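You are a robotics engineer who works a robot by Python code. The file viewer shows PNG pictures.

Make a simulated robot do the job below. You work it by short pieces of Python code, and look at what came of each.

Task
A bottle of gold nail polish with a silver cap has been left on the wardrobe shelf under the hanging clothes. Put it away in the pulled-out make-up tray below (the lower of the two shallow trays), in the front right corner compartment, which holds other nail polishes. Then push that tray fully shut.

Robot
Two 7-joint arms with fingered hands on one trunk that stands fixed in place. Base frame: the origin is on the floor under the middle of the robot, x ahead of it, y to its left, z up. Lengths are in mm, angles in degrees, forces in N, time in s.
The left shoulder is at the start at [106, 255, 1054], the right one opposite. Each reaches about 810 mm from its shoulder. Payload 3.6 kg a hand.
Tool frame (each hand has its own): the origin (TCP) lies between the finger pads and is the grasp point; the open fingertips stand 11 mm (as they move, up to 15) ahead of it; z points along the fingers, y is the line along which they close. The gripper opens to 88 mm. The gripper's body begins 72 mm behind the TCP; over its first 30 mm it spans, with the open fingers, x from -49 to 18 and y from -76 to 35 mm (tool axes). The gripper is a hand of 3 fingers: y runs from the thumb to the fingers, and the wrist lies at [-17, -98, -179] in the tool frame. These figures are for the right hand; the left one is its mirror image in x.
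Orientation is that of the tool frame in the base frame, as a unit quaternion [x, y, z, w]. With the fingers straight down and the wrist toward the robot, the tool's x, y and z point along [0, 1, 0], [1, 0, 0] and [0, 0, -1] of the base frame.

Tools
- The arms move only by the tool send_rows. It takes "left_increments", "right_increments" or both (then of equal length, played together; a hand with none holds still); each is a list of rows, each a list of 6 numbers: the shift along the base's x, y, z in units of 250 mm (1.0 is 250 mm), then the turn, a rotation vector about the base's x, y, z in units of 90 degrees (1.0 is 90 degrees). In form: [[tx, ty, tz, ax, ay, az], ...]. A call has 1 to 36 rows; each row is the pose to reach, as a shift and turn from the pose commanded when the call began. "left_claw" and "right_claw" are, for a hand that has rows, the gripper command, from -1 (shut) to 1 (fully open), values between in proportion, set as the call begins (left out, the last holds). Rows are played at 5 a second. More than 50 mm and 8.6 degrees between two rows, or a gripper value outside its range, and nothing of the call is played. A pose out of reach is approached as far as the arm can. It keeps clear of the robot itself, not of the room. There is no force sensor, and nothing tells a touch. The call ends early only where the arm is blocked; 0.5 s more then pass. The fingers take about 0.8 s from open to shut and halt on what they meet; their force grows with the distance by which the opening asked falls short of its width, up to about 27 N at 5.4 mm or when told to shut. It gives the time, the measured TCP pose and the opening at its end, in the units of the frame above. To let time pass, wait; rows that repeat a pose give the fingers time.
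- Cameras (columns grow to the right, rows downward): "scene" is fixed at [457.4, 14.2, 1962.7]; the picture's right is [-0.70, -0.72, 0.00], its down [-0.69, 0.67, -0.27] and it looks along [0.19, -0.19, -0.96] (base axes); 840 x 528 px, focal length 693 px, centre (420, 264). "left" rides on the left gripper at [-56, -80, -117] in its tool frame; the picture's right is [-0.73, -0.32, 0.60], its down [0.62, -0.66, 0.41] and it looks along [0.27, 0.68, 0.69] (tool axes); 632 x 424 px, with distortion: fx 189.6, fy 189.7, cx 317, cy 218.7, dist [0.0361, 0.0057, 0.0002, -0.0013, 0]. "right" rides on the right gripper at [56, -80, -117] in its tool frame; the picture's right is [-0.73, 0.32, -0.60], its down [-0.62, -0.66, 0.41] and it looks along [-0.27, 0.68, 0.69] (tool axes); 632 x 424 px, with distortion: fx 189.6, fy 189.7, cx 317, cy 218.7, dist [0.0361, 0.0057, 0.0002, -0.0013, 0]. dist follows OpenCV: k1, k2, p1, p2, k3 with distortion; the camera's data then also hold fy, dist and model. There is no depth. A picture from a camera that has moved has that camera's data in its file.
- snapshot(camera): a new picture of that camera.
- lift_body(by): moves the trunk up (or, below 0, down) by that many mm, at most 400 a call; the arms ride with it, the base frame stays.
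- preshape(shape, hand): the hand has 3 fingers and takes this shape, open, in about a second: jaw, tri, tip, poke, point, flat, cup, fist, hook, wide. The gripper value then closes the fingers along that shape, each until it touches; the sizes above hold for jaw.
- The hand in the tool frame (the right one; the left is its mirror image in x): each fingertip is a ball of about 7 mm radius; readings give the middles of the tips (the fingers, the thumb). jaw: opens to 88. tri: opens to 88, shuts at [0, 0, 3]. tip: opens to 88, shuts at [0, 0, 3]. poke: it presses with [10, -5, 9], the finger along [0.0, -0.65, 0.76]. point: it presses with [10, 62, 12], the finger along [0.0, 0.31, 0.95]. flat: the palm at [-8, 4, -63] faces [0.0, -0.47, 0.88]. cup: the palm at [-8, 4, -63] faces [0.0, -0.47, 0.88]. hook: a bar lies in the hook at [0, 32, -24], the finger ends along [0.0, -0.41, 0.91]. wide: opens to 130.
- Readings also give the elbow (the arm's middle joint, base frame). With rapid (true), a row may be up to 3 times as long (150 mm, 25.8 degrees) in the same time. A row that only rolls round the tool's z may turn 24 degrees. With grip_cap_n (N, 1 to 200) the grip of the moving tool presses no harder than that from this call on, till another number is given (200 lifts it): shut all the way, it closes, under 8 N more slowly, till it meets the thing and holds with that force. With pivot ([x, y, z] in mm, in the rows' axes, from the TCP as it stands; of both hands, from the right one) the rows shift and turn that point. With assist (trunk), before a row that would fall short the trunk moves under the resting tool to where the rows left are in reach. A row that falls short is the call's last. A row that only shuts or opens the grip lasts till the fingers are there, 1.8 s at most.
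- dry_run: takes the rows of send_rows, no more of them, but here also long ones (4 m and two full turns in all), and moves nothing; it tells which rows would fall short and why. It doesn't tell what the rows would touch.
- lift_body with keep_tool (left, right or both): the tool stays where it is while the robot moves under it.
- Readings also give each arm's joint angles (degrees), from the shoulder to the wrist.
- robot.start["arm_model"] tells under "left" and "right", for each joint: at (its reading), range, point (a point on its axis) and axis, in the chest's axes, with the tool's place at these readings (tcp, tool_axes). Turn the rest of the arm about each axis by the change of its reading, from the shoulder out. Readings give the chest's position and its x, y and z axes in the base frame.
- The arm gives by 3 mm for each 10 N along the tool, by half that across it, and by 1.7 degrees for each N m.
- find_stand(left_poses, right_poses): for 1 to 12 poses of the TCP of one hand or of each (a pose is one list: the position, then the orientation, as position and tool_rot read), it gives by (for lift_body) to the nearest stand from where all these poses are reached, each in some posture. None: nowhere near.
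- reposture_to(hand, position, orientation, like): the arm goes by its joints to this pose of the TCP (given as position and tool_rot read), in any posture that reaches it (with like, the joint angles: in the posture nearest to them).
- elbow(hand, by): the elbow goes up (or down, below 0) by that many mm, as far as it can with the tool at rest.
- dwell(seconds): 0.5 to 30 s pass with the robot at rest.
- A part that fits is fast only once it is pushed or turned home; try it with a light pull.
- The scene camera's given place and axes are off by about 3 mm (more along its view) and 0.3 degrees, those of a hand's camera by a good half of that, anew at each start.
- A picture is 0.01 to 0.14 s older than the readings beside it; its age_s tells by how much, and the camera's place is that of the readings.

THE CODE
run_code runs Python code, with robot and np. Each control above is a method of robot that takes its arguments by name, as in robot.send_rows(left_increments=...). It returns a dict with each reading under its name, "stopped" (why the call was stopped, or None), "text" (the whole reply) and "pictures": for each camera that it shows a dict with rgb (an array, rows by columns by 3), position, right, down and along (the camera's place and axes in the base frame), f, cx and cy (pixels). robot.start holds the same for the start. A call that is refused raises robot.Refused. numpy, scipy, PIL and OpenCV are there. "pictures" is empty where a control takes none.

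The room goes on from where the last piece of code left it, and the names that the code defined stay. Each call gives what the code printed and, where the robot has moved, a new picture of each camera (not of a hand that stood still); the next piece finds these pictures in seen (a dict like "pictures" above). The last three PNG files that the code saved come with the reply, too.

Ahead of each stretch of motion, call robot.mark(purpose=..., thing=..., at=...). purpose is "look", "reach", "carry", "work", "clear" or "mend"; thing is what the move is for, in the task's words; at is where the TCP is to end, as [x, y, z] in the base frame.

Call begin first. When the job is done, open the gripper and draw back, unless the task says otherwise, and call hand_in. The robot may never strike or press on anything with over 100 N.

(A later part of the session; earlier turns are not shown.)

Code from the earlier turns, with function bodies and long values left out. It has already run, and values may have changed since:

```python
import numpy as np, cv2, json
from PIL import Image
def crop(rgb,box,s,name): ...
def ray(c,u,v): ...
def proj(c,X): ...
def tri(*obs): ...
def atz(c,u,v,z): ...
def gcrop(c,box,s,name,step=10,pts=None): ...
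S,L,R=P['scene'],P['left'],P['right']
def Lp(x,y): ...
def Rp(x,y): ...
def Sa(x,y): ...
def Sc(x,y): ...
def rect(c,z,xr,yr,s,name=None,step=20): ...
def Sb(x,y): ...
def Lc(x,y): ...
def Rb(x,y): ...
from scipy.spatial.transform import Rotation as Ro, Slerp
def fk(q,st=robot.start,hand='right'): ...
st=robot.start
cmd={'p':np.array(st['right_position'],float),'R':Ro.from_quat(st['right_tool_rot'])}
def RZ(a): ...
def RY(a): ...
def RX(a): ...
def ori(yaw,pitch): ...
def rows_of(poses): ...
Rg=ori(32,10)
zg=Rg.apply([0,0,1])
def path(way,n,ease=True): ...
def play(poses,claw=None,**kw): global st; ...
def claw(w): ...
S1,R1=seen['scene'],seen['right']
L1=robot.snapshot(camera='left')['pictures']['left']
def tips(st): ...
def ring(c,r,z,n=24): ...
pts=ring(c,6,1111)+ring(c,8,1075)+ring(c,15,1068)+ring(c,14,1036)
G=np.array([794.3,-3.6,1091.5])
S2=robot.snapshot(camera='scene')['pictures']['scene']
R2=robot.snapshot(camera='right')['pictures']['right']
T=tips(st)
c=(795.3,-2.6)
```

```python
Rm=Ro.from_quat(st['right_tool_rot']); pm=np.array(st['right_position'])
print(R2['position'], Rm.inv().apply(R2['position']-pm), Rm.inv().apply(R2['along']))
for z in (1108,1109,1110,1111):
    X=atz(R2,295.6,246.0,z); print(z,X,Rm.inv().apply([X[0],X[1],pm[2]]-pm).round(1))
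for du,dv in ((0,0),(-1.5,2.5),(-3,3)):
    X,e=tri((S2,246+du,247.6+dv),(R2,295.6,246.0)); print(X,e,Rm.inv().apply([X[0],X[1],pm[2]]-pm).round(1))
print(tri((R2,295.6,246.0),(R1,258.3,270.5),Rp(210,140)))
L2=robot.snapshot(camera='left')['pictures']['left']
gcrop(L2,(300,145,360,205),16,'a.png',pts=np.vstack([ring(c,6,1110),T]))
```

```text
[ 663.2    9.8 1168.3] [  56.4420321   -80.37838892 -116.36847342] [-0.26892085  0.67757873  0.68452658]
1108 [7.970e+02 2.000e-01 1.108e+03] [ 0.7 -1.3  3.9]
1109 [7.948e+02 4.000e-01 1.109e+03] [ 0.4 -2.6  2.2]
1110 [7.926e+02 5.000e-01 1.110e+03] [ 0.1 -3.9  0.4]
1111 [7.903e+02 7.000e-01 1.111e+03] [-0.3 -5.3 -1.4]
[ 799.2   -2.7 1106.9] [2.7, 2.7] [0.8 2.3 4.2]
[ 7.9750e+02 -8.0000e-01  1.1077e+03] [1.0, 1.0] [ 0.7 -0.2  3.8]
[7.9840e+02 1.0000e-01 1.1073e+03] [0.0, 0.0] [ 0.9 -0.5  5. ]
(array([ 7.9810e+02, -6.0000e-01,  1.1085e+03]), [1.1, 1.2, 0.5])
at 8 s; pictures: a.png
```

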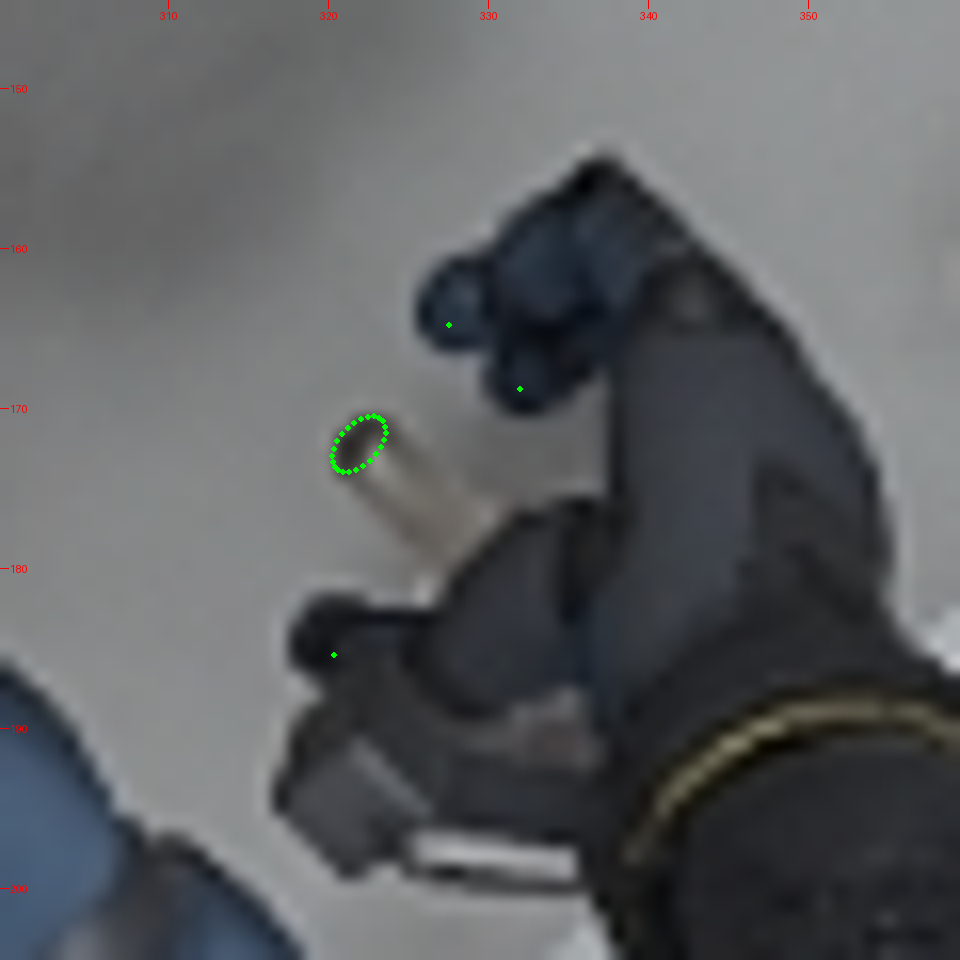

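```python
G=G+4.5*zg+[0,0,-1.0]
r=robot.send_rows(right_increments=rows_of(path([(G,Rg)],2,ease=False))); cmd['p']=G.copy(); print(r['right_position'],r['stopped'])
r=play([(G,Rg)],-1,grip_cap_n=14)
S3=robot.snapshot(camera='scene')['pictures']['scene']; R3=robot.snapshot(camera='right')['pictures']['right']; L3=robot.snapshot(camera='left')['pictures']['left']
T=tips(st)
gcrop(S3,(210,200,320,300),9,'a.png',pts=T)
gcrop(R3,(240,190,370,330),8,'b.png',pts=T)
gcrop(L3,(300,145,360,205),16,'c.png',pts=T)
```

```text
max step 2.4 0.0
[797.5, -0.4, 1091.3] None
stopped None
time_s: 10.3
left_position: [413.3, 0.6, 1329.8]
left_tool_rot: [0.707, 0.707, 0.0, -0.002]
left_gripper_width: 87.8
left_shape: jaw
left_fingertips: [[-10.4, 51.1, 2.6], [10.6, 50.8, 2.7], [-0.4, -50.5, 1.0]]
left_joint angles: [160.1, 0.8, -72.0, 57.5, 98.2, -115.6, 61.7]
left_elbow: [269.5, 228.9, 1317.2]
right_position: [797.4, -0.4, 1091.2]
right_tool_rot: [0.739, 0.209, 0.616, -0.176]
right_gripper_width: 9.8
right_shape: jaw
right_fingertips: [[10.3, 11.2, 4.7], [-11.0, 11.0, 4.2], [-0.3, -17.3, 3.5]]
right_joint angles: [100.6, 2.0, -73.1, 62.7, 4.6, -67.7, 155.4]
right_elbow: [419.4, -237.6, 1048.2]
right joints allow a turn about the tool's z of: [90.0, -110.0]
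trunk travel left (down, up): [-199.0, 558.0]
chest position: [92.2, 0.1, 1055.7]
chest axes: [[0.9731, 0.0, -0.2305], [0.0, 1.0, 0.0], [0.2305, 0.0, 0.9731]]
err [-0.7  0.9  1.5] [-0.   0.4 -0.3]
at 10 s; pictures: scene, right, a.png, b.png, c.png
```

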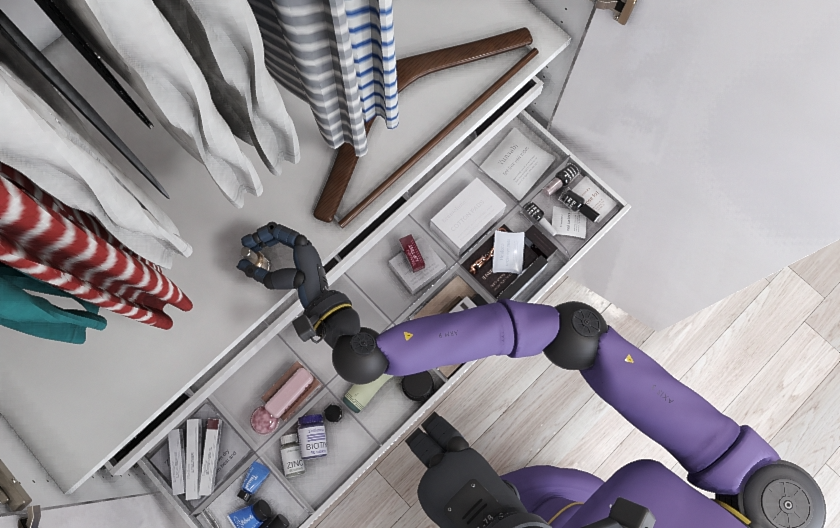

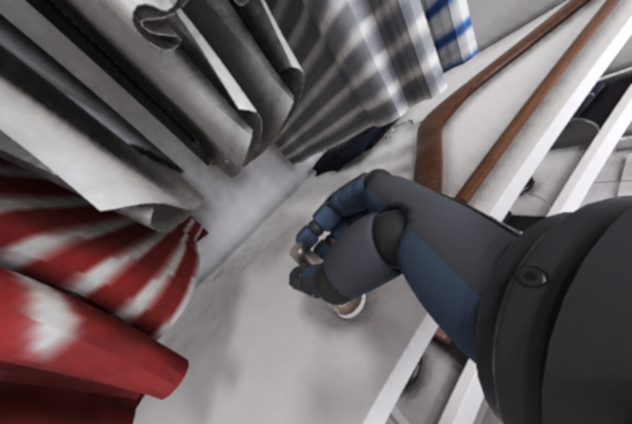

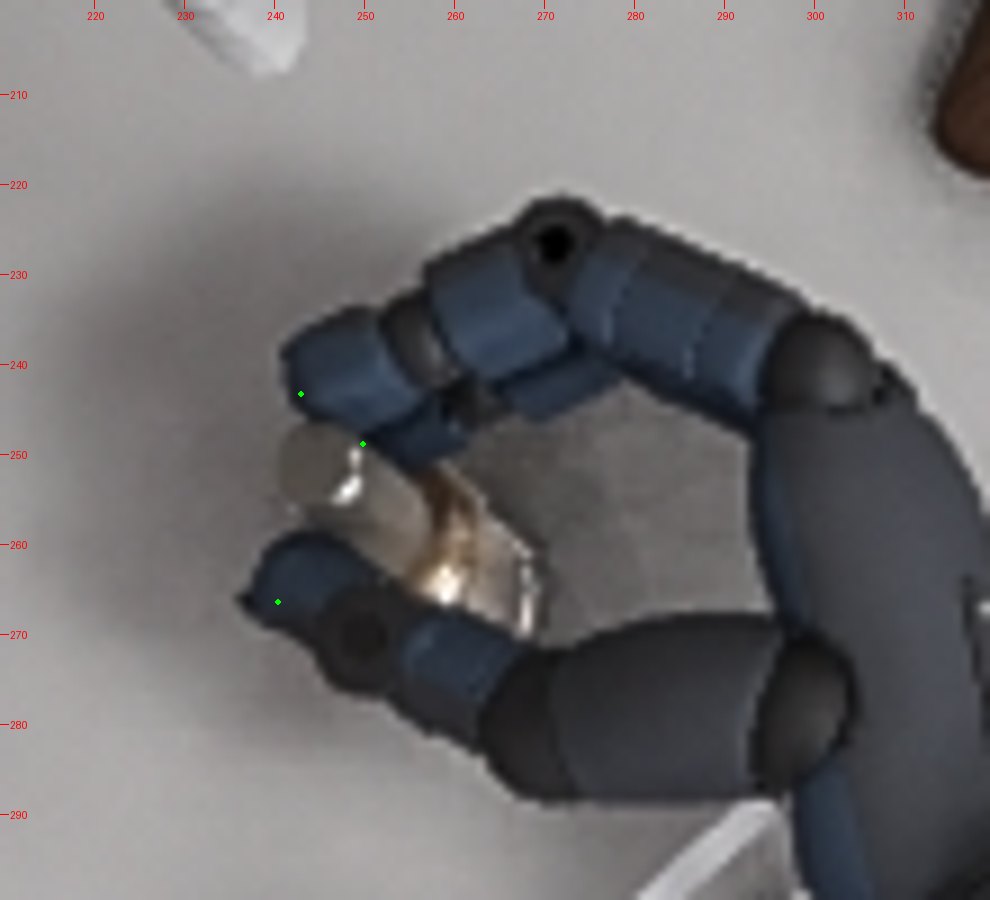

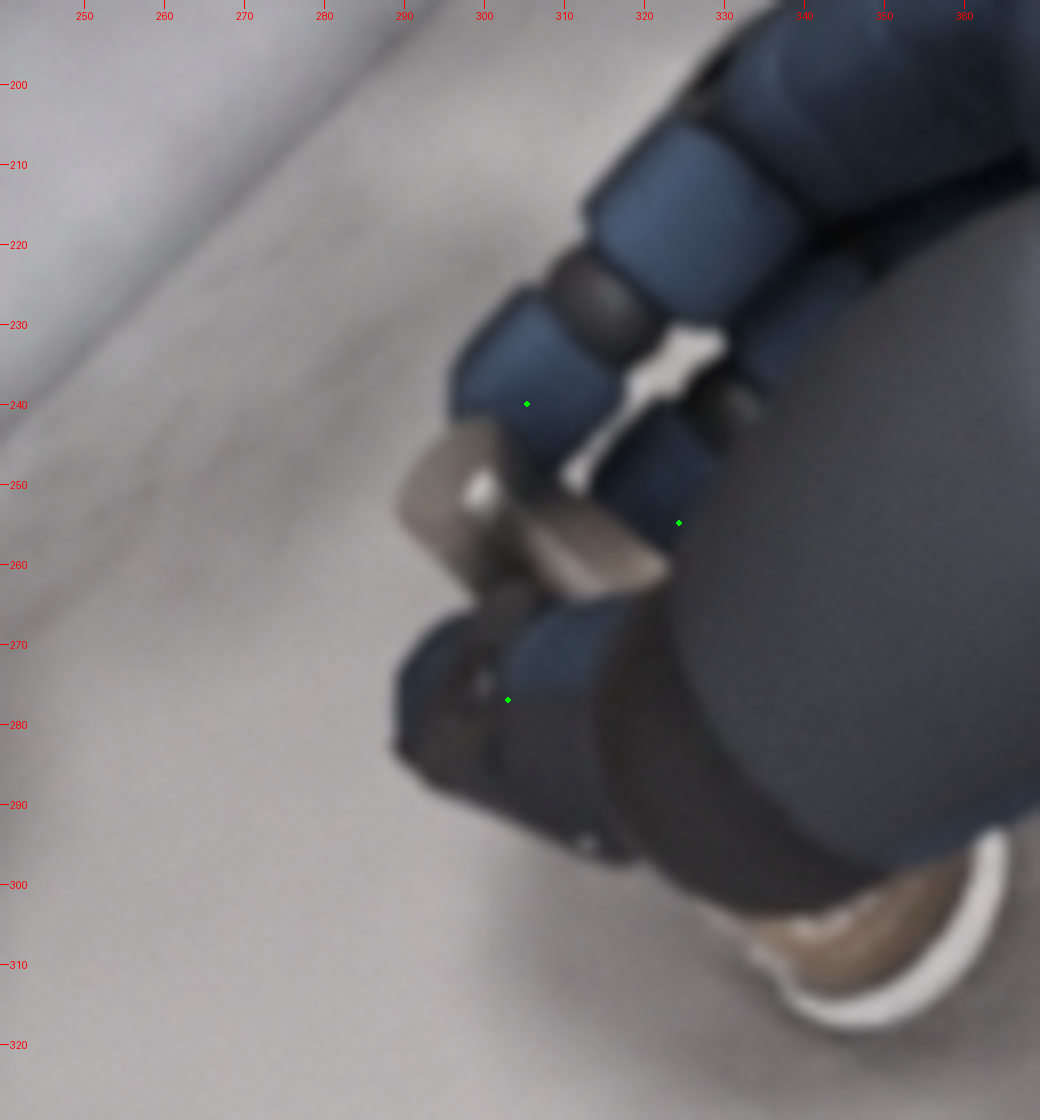

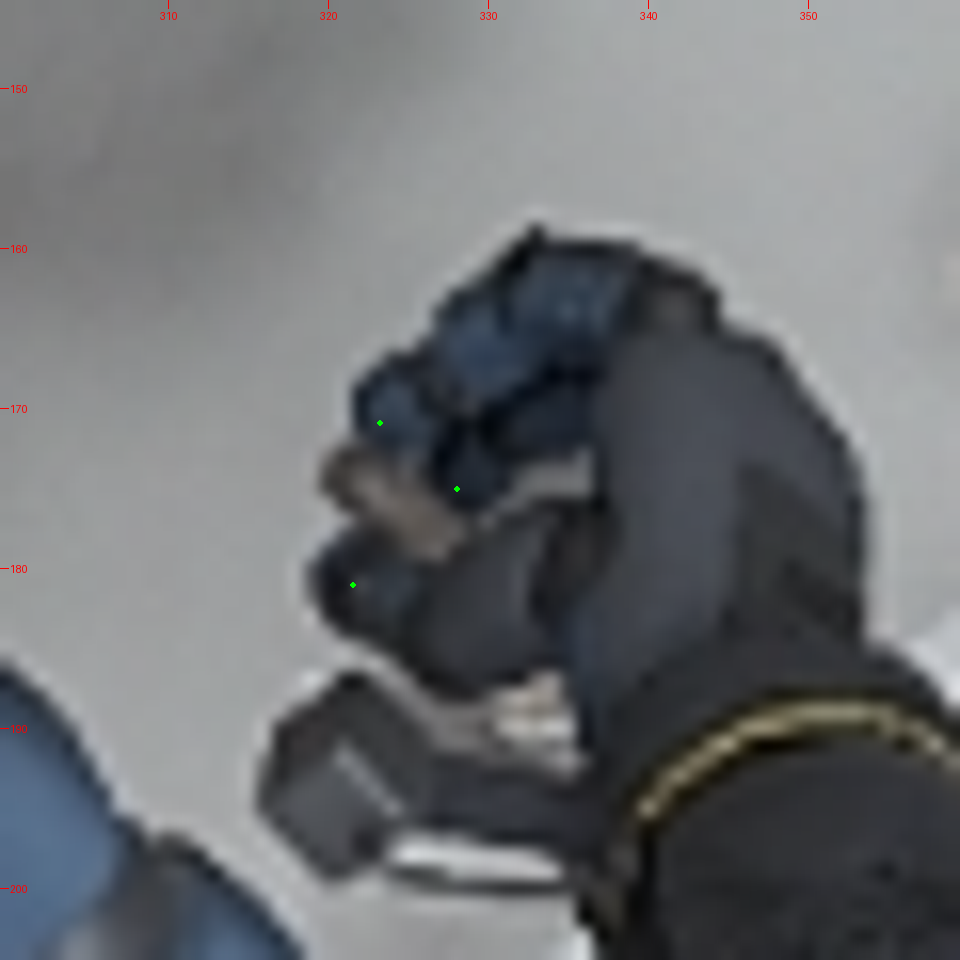

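```python
Rp_=ori(0,88)
way=[(G+[-8,-5,22],Rg),([715,-55,1128],ori(30,14)),([630,-215,1075],ori(17,42)),([586,-410,950],ori(3,80)),([580,-456,875],Rp_)]
pp=path(way,28)
print(np.array([p for p,_ in pp]).round())
d=robot.dry_run(right_increments=rows_of(pp)); print(d['text'])
if 'every row is in reach' in d['text']:
    robot.mark(purpose='carry',thing='gold nail polish bottle to the front right corner compartment',at=[580,-456,797])
    r=play(pp)
```

```text
max step 29.4 5.2
[[ 797.   -2. 1094.]
 [ 794.   -4. 1104.]
 [ 787.   -8. 1114.]
 [ 772.  -16. 1120.]
 [ 749.  -29. 1125.]
 [ 725.  -46. 1128.]
 [ 708.  -63. 1128.]
 [ 692.  -83. 1124.]
 [ 678. -105. 1119.]
 [ 665. -129. 1111.]
 [ 654. -153. 1101.]
 [ 643. -177. 1091.]
 [ 635. -201. 1081.]
 [ 627. -224. 1071.]
 [ 620. -247. 1060.]
 [ 614. -271. 1049.]
 [ 608. -295. 1036.]
 [ 603. -318. 1022.]
 [ 598. -341. 1007.]
 [ 594. -363.  992.]
 [ 590. -384.  975.]
 [ 587. -402.  958.]
 [ 585. -419.  940.]
 [ 583. -432.  920.]
 [ 581. -443.  902.]
 [ 581. -450.  887.]
 [ 580. -455.  878.]
 [ 580. -456.  875.]]
every row is in reach
right fingertips at the last pose, as now bent (base frame): [[589.0, -466.0, 873.0], [569.0, -466.0, 872.0], [579.0, -437.0, 873.0]]
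stopped None
time_s: 16.9
left_position: [413.2, -0.3, 1327.5]
left_tool_rot: [0.707, 0.707, 0.0, -0.002]
left_gripper_width: 87.8
left_shape: jaw
left_fingertips: [[-10.4, 51.1, 2.6], [10.6, 50.8, 2.7], [-0.4, -50.5, 1.0]]
left_joint angles: [159.8, 1.0, -72.1, 57.9, 98.2, -115.5, 61.9]
left_elbow: [269.3, 233.3, 1320.0]
right_position: [578.9, -454.2, 876.3]
right_tool_rot: [1.0, 0.001, 0.017, 0.001]
right_gripper_width: 7.3
right_shape: jaw
right_fingertips: [[10.0, 8.6, 3.4], [-9.6, 9.0, 3.6], [-0.2, -16.1, 2.7]]
right_joint angles: [115.0, 56.0, -106.1, 92.6, 64.7, -103.5, 123.8]
right_elbow: [302.9, -495.2, 1088.3]
right joints allow a turn about the tool's z of: [90.0, -220.0]
trunk travel left (down, up): [-199.0, 558.0]
chest position: [91.1, -2.5, 1056.0]
chest axes: [[0.9735, 0.0003, -0.2288], [0.0, 1.0, 0.0012], [0.2288, -0.0011, 0.9735]]
err [-1.1  1.8  1.3] [-0.1  0.1  0.1]
at 17 s; pictures: scene, right
```

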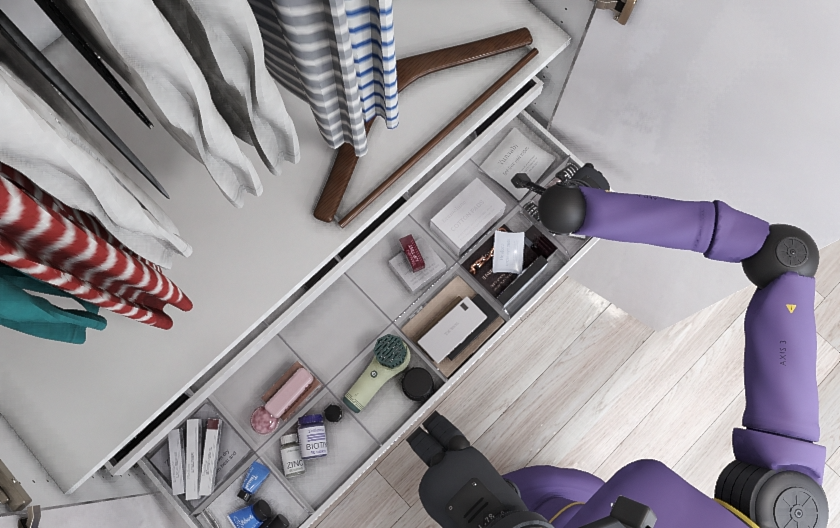

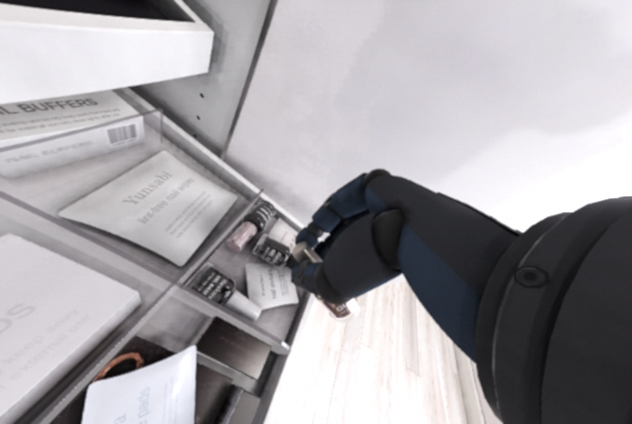

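```python
R4=seen['right']; S4=seen['scene']; L4=robot.snapshot(camera='left')['pictures']['left']
def gam(c,g): 
    c=dict(c); c['rgb']=(255*(c['rgb']/255.)**g).astype(np.uint8); return c
gcrop(gam(R4,0.7),(265,215,375,330),10,'a.png')
gcrop(R4,(160,170,330,370),6,'b.png')
Image.fromarray(L4['rgb']).resize((1264,848),Image.BICUBIC).save('c.png')
```

```text
at 17 s; pictures: a.png, b.png, c.png
```

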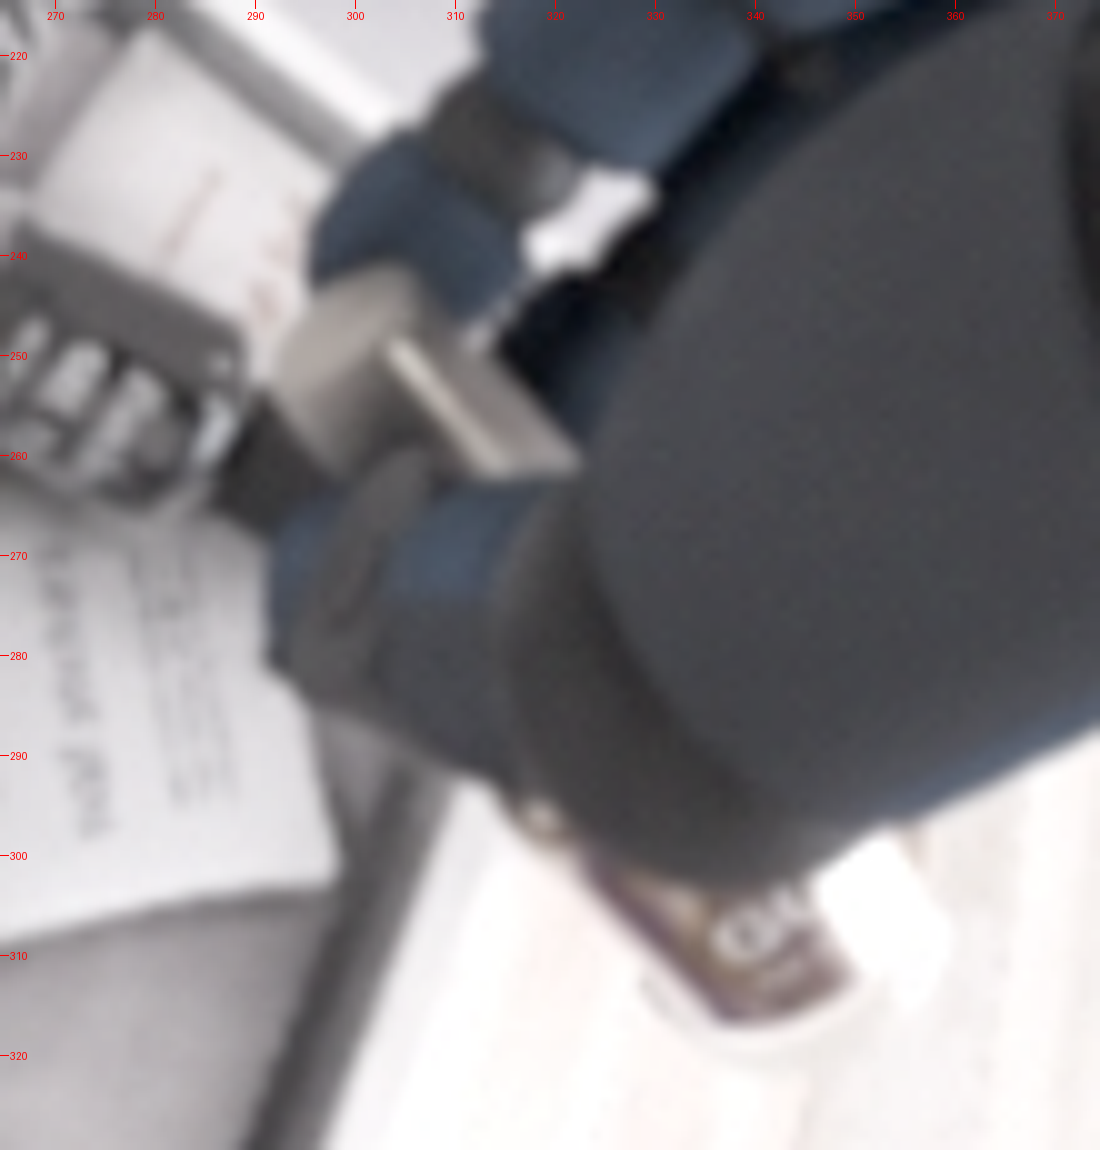

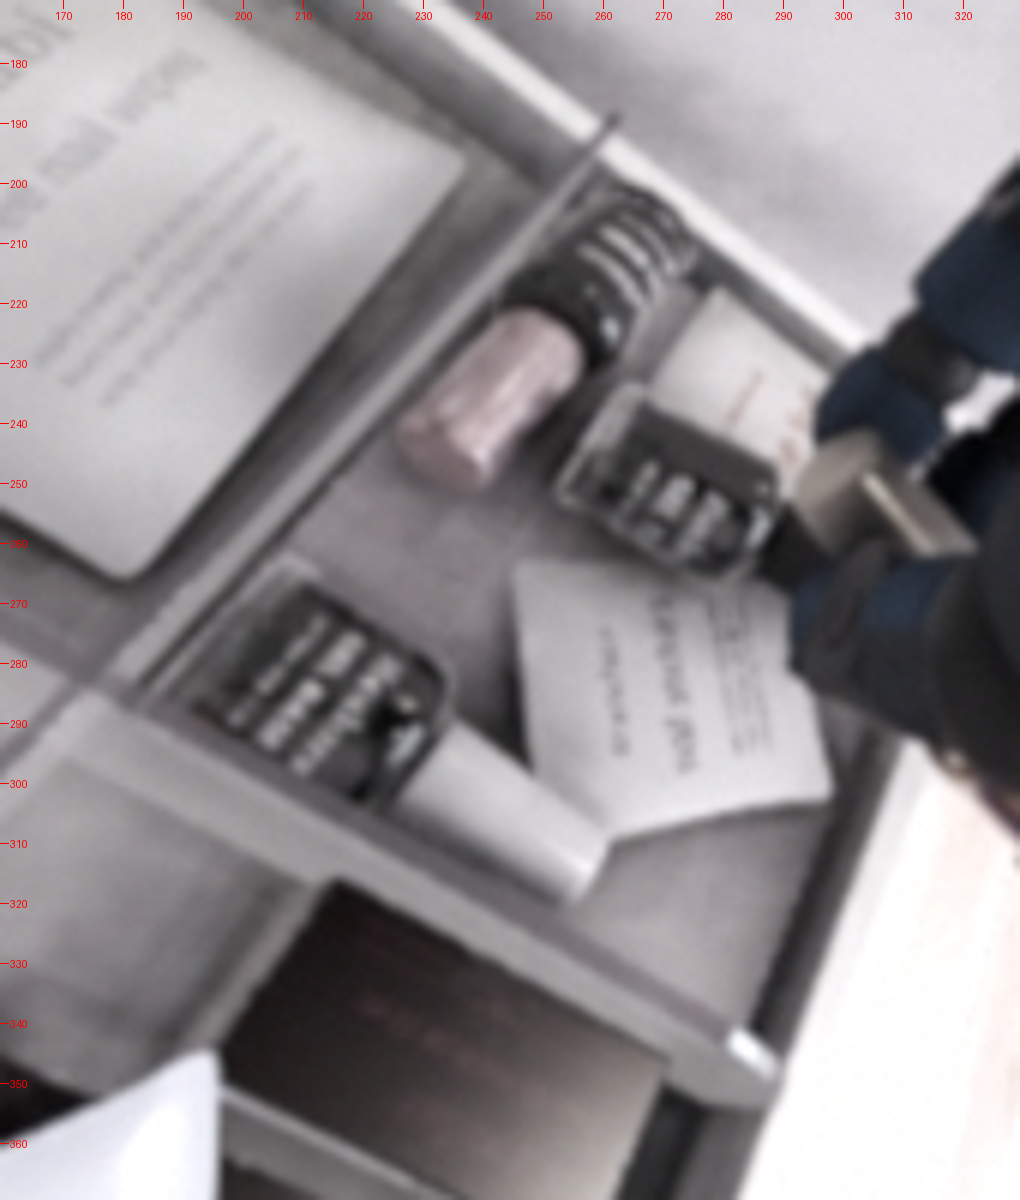

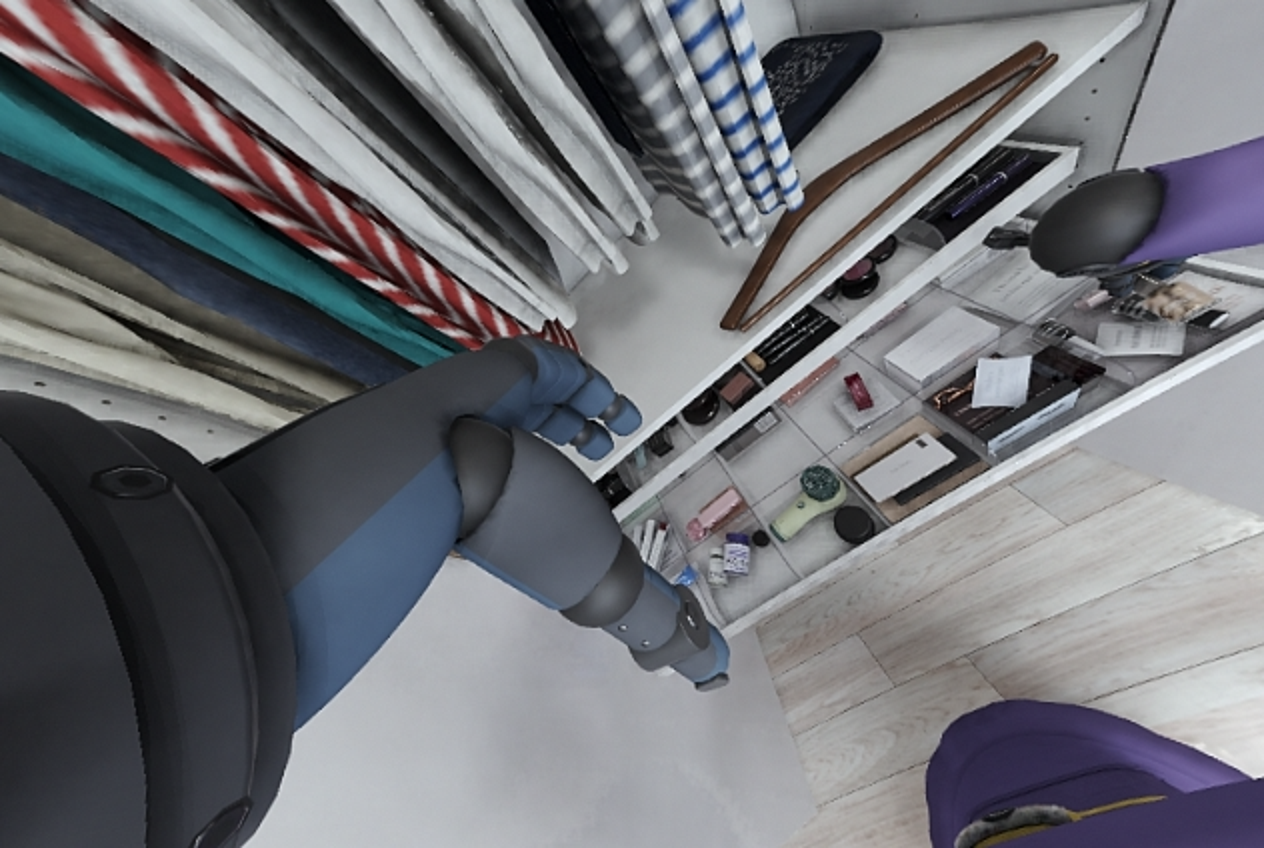

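```python
Rm=Ro.from_quat(st['right_tool_rot']); pm=np.array(st['right_position'])
prof=[(0,6.3),(18,7.2),(36,8),(42,15),(58,15.5),(73,15)]
def bottle_pts(top,a,n=20):
    a=np.array(a,float);a/=np.linalg.norm(a); u=np.cross(a,[0,1,0.01]);u/=np.linalg.norm(u);v=np.cross(a,u)
    return np.array([top+a*s+r*(np.cos(t)*u+np.sin(t)*v) for s,r in prof for t in np.linspace(0,2*np.pi,n,endpoint=False)])
def bot(pm,Rm,top_t,pitch,yaw):
    a=np.array([-np.cos(np.radians(pitch))*np.cos(np.radians(yaw)),np.sin(np.radians(yaw)),np.sin(np.radians(pitch))*np.cos(np.radians(yaw))])
    return bottle_pts(pm+Rm.apply(top_t),Rm.apply(a))
o,d=ray(R4,298.2,247.2); 
for t in (128,132,136,140,144): print(t,Rm.inv().apply(o+t*d-pm).round(1))
gcrop(L4,(540,115,632,190),12,'a.png')
ims=[]
for pitch in (10,20,30):
    gcrop(gam(R4,1.0),(280,230,380,330),5,'t.png',pts=bot(pm,Rm,[15,-3,-2],pitch,0)); i1=Image.open('t.png').copy()
    gcrop(L4,(545,115,625,195),6,'t.png',pts=bot(pm,Rm,[15,-3,-2],pitch,0)); i2=Image.open('t.png').copy()
    ims.append((i1,i2))
W=Image.new('RGB',(1500,980))
for k,(a,b) in enumerate(ims): W.paste(a,(500*k,0)); W.paste(b,(500*k,500))
W.save('b.png')
gcrop(gam(R4,4.0),(300,270,380,335),12,'c.png')
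import os; os.remove('t.png')
```

```text
128 [ 21.1 -12.1 -15.1]
132 [ 19.9 -10.  -11.9]
136 [18.8 -7.9 -8.7]
140 [17.7 -5.7 -5.5]
144 [16.5 -3.6 -2.4]
at 17 s; pictures: a.png, b.png, c.png
```

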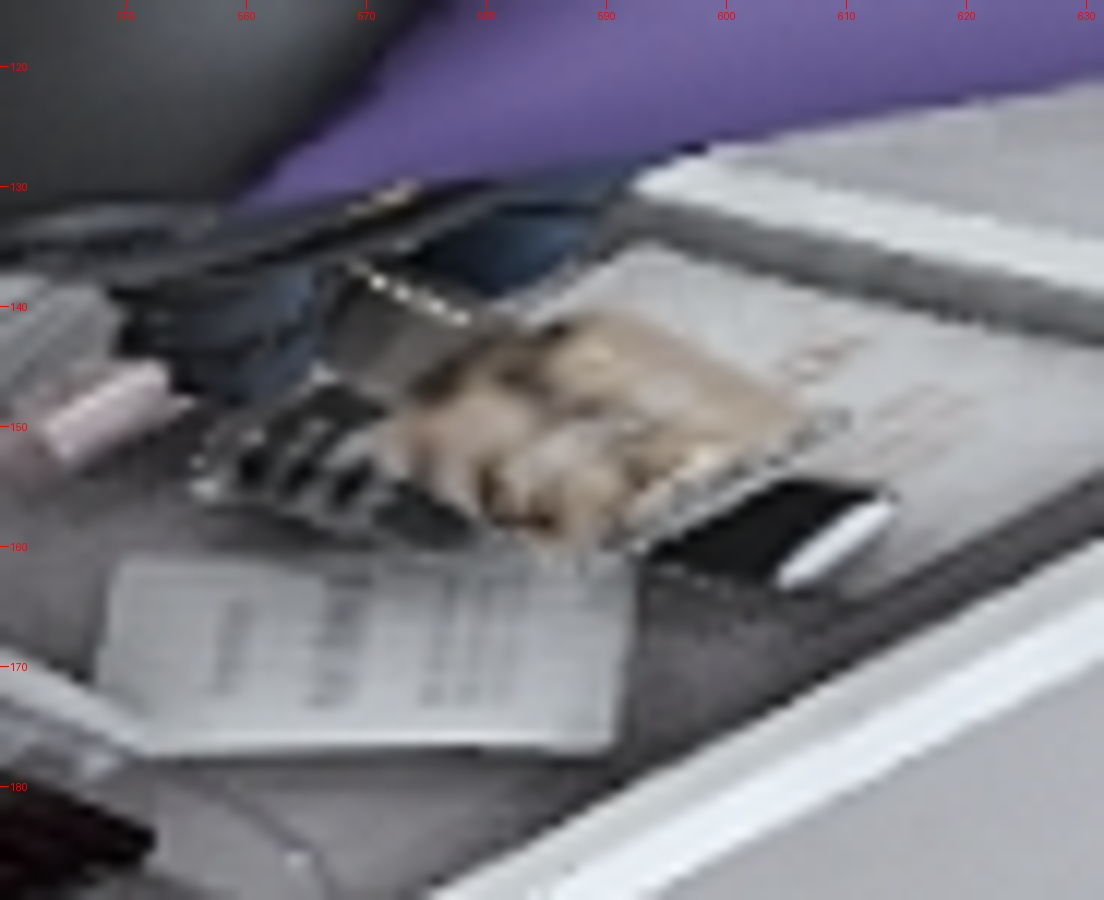

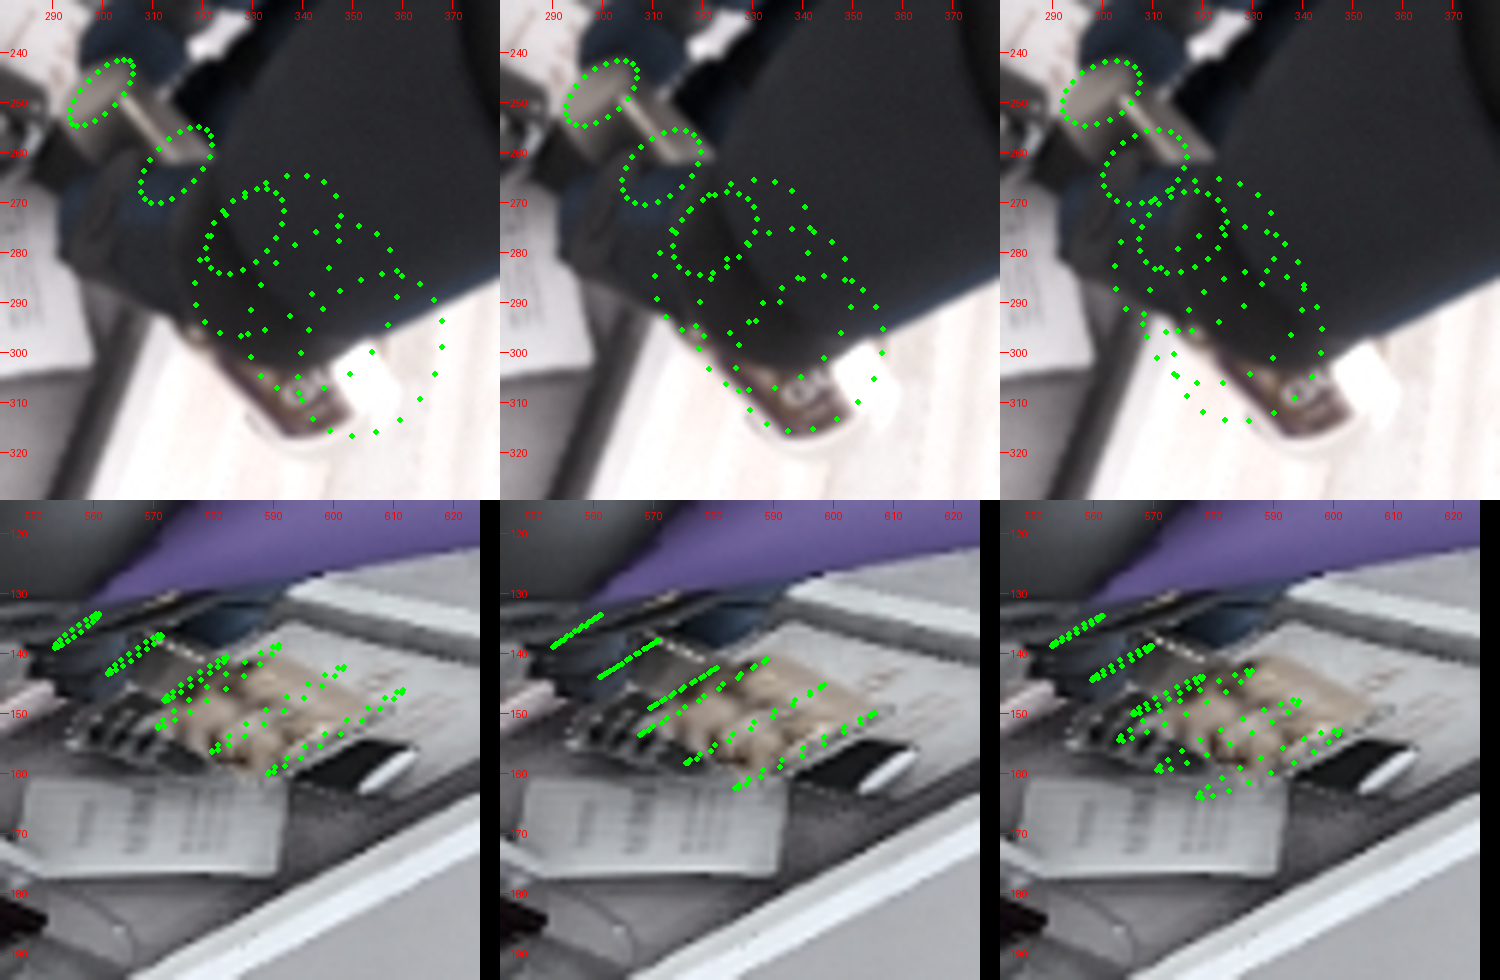

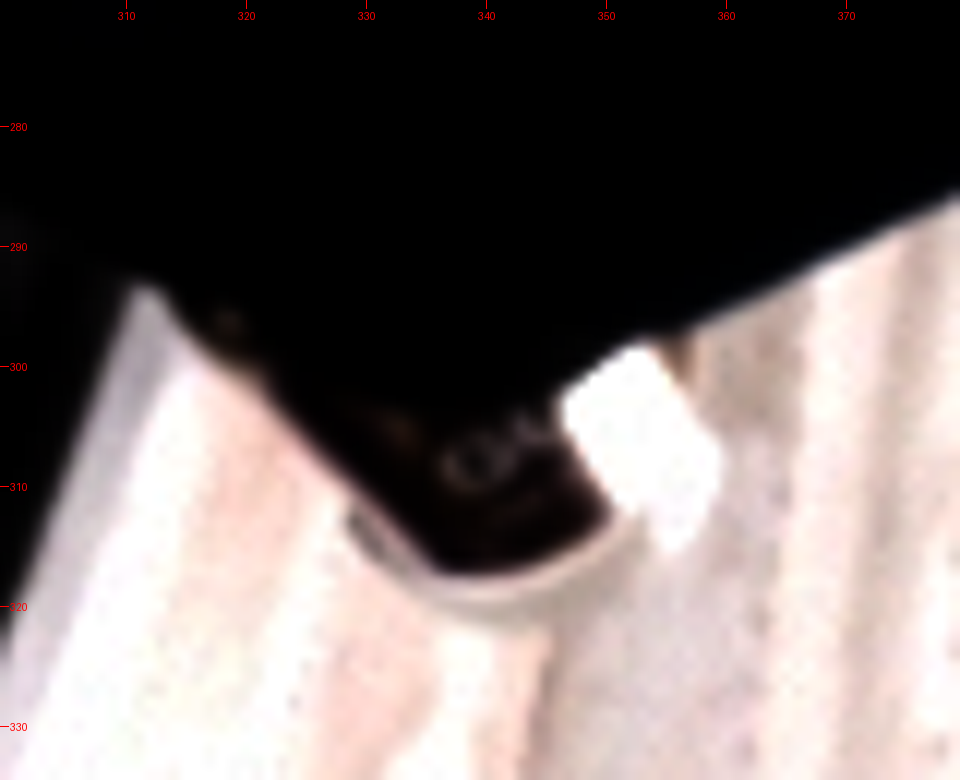

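```python
def R4b(x,y): return (R4,160+x/6-.5,170+y/6-.5)
def L4a(x,y): return (L4,540+x/12-.5,115+y/12-.5)
def Sa2(x,y): return (S,440+x/5-.5-1.0,90+y/5-.5+2.3)
for nm,o in {
 'sachet back':[R4b(515,562),Sa2(568,580),L4a(118,558)],
 'sachet front':[R4b(835,795),Sa2(727,742),L4a(618,752)],
 'rose corner':[R4b(715,287),Sa2(730,430),L4a(648,243)],
 'pink cap end':[R4b(440,455),Sa2(530,510),L4a(35,455)],
 'white cap end':[R4b(590,870),Sa2(572,715)],
 'div cross top':[R4b(92,685),Sa2(397,567)],
 'div right top':[R4b(617,117),Sa2(648,325)],
 'div glint':[R4b(745,1047),Sa2(632,808),L4a(298,858)],
 'yunsabi corner':[R4b(122,578),Sa2(398,553)],
 'blk base corner':[R4b(560,492),Sa2(592,545),L4a(195,488)],
 'blk glint':[R4b(757,525),Sa2(697,580)],
 }.items(): print(nm,tri(*o), tri(*o[:2]))
rect(R4,770,(490,660),(-570,-390),5,'a.png')
rect(R4,785,(490,660),(-570,-390),5,'b.png')
print('upper tray',tri((R4,213,31),(R1,562.5,110),Lp(1033,297)),tri((R4,209,73),(R1,565,126),Lp(1030,338)))
```

```text
sachet back (array([ 605.6, -471.6,  751.7]), [2.3, 2.3, 2.6]) (array([ 605.8, -477.2,  734.2]), [0.1, 0.1])
sachet front (array([ 520.6, -464.9,  757.8]), [1.4, 1.7, 2.7]) (array([ 520.1, -464.9,  754.1]), [0.3, 0.3])
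rose corner (array([ 604.1, -560.6,  751.3]), [2.3, 3.3, 3.5]) (array([ 604.3, -561.6,  746.2]), [2.1, 2.1])
pink cap end (array([ 631.2, -476.8,  764.8]), [2.7, 1.8, 3.9]) (array([ 633.1, -482.1,  747.7]), [0.2, 0.2])
white cap end (array([ 565.7, -426.2,  767.1]), [0.7, 0.7]) (array([ 565.7, -426.2,  767.1]), [0.7, 0.7])
div cross top (array([ 645.3, -407.8,  805.2]), [2.6, 2.6]) (array([ 645.3, -407.8,  805.2]), [2.6, 2.6])
div right top (array([ 647.7, -547.5,  793.5]), [2.1, 2.1]) (array([ 647.7, -547.5,  793.5]), [2.1, 2.1])
div glint (array([ 526.9, -414.4,  777. ]), [2.6, 1.6, 3.6]) (array([ 526.5, -413.8,  772.7]), [0.7, 0.7])
yunsabi corner (array([ 658.9, -434.7,  743.7]), [2.8, 2.8]) (array([ 658.9, -434.7,  743.7]), [2.8, 2.8])
blk base corner (array([ 607.4, -486. ,  758.5]), [1.8, 2.4, 2.7]) (array([ 607.7, -489.5,  747.1]), [1.0, 1.0])
blk glint (array([ 569.3, -499. ,  767.8]), [1.5, 1.5]) (array([ 569.3, -499. ,  767.8]), [1.5, 1.5])
upper tray (array([ 753.8, -565.9,  896.7]), [1.8, 1.7, 1.6]) (array([ 756.3, -574. ,  858. ]), [2.5, 2.5, 2.8])
at 17 s; pictures: a.png, b.png
```

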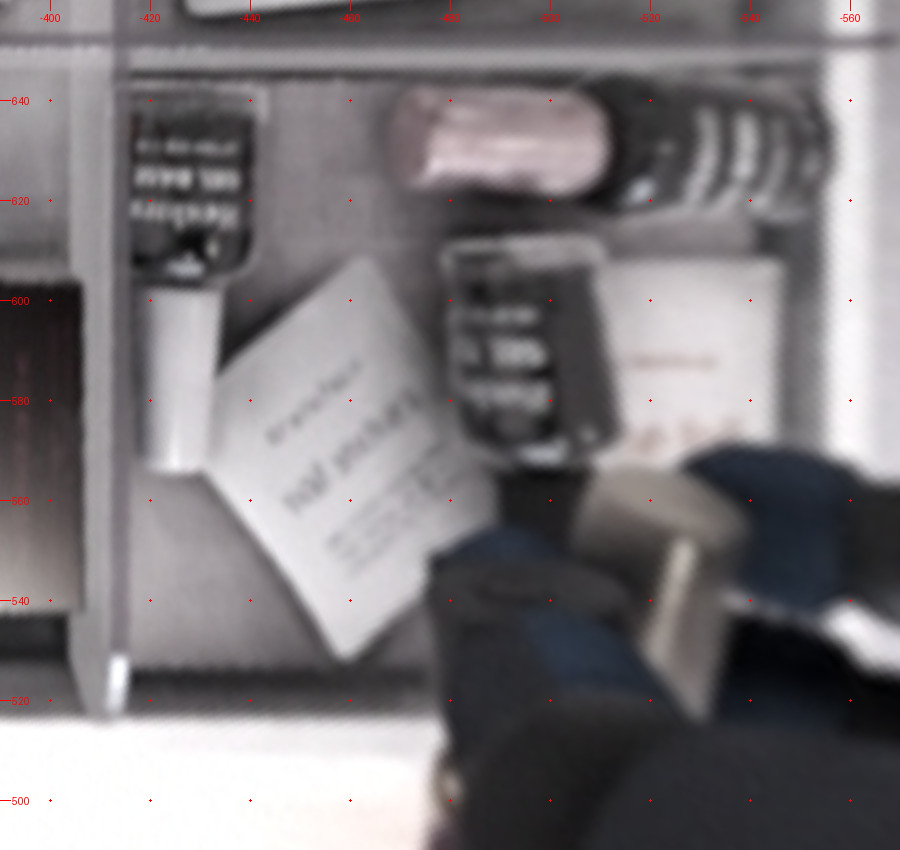

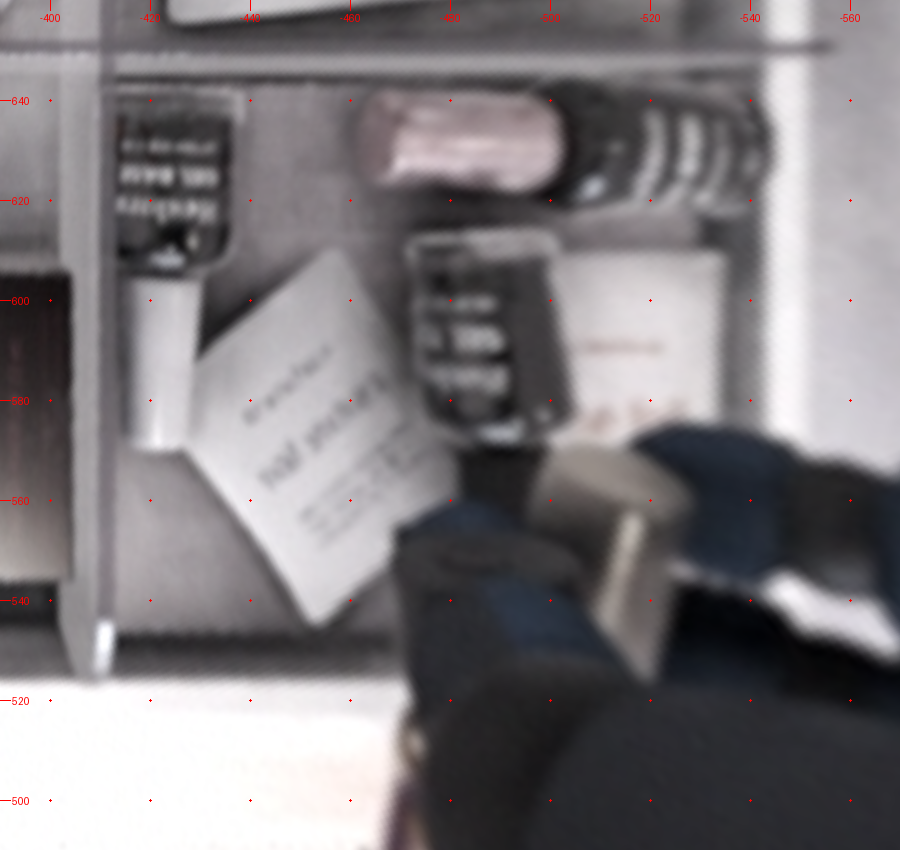

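```python
xr,yr=(470,790),(-600,-290)
for nm,c in (('a',S),('b',R4)):
    rect(c,755,xr,yr,3.5,nm+'.png')
W=Image.new('RGB',(1550,800)); W.paste(rect(L,755,xr,yr,2.5),(0,0)); W.paste(rect(R,755,xr,yr,2.5),(775,0)); W.save('c.png')
print(R4['position'])
```

```text
[ 632.  -373.1  994.9]
at 17 s; pictures: a.png, b.png, c.png
```

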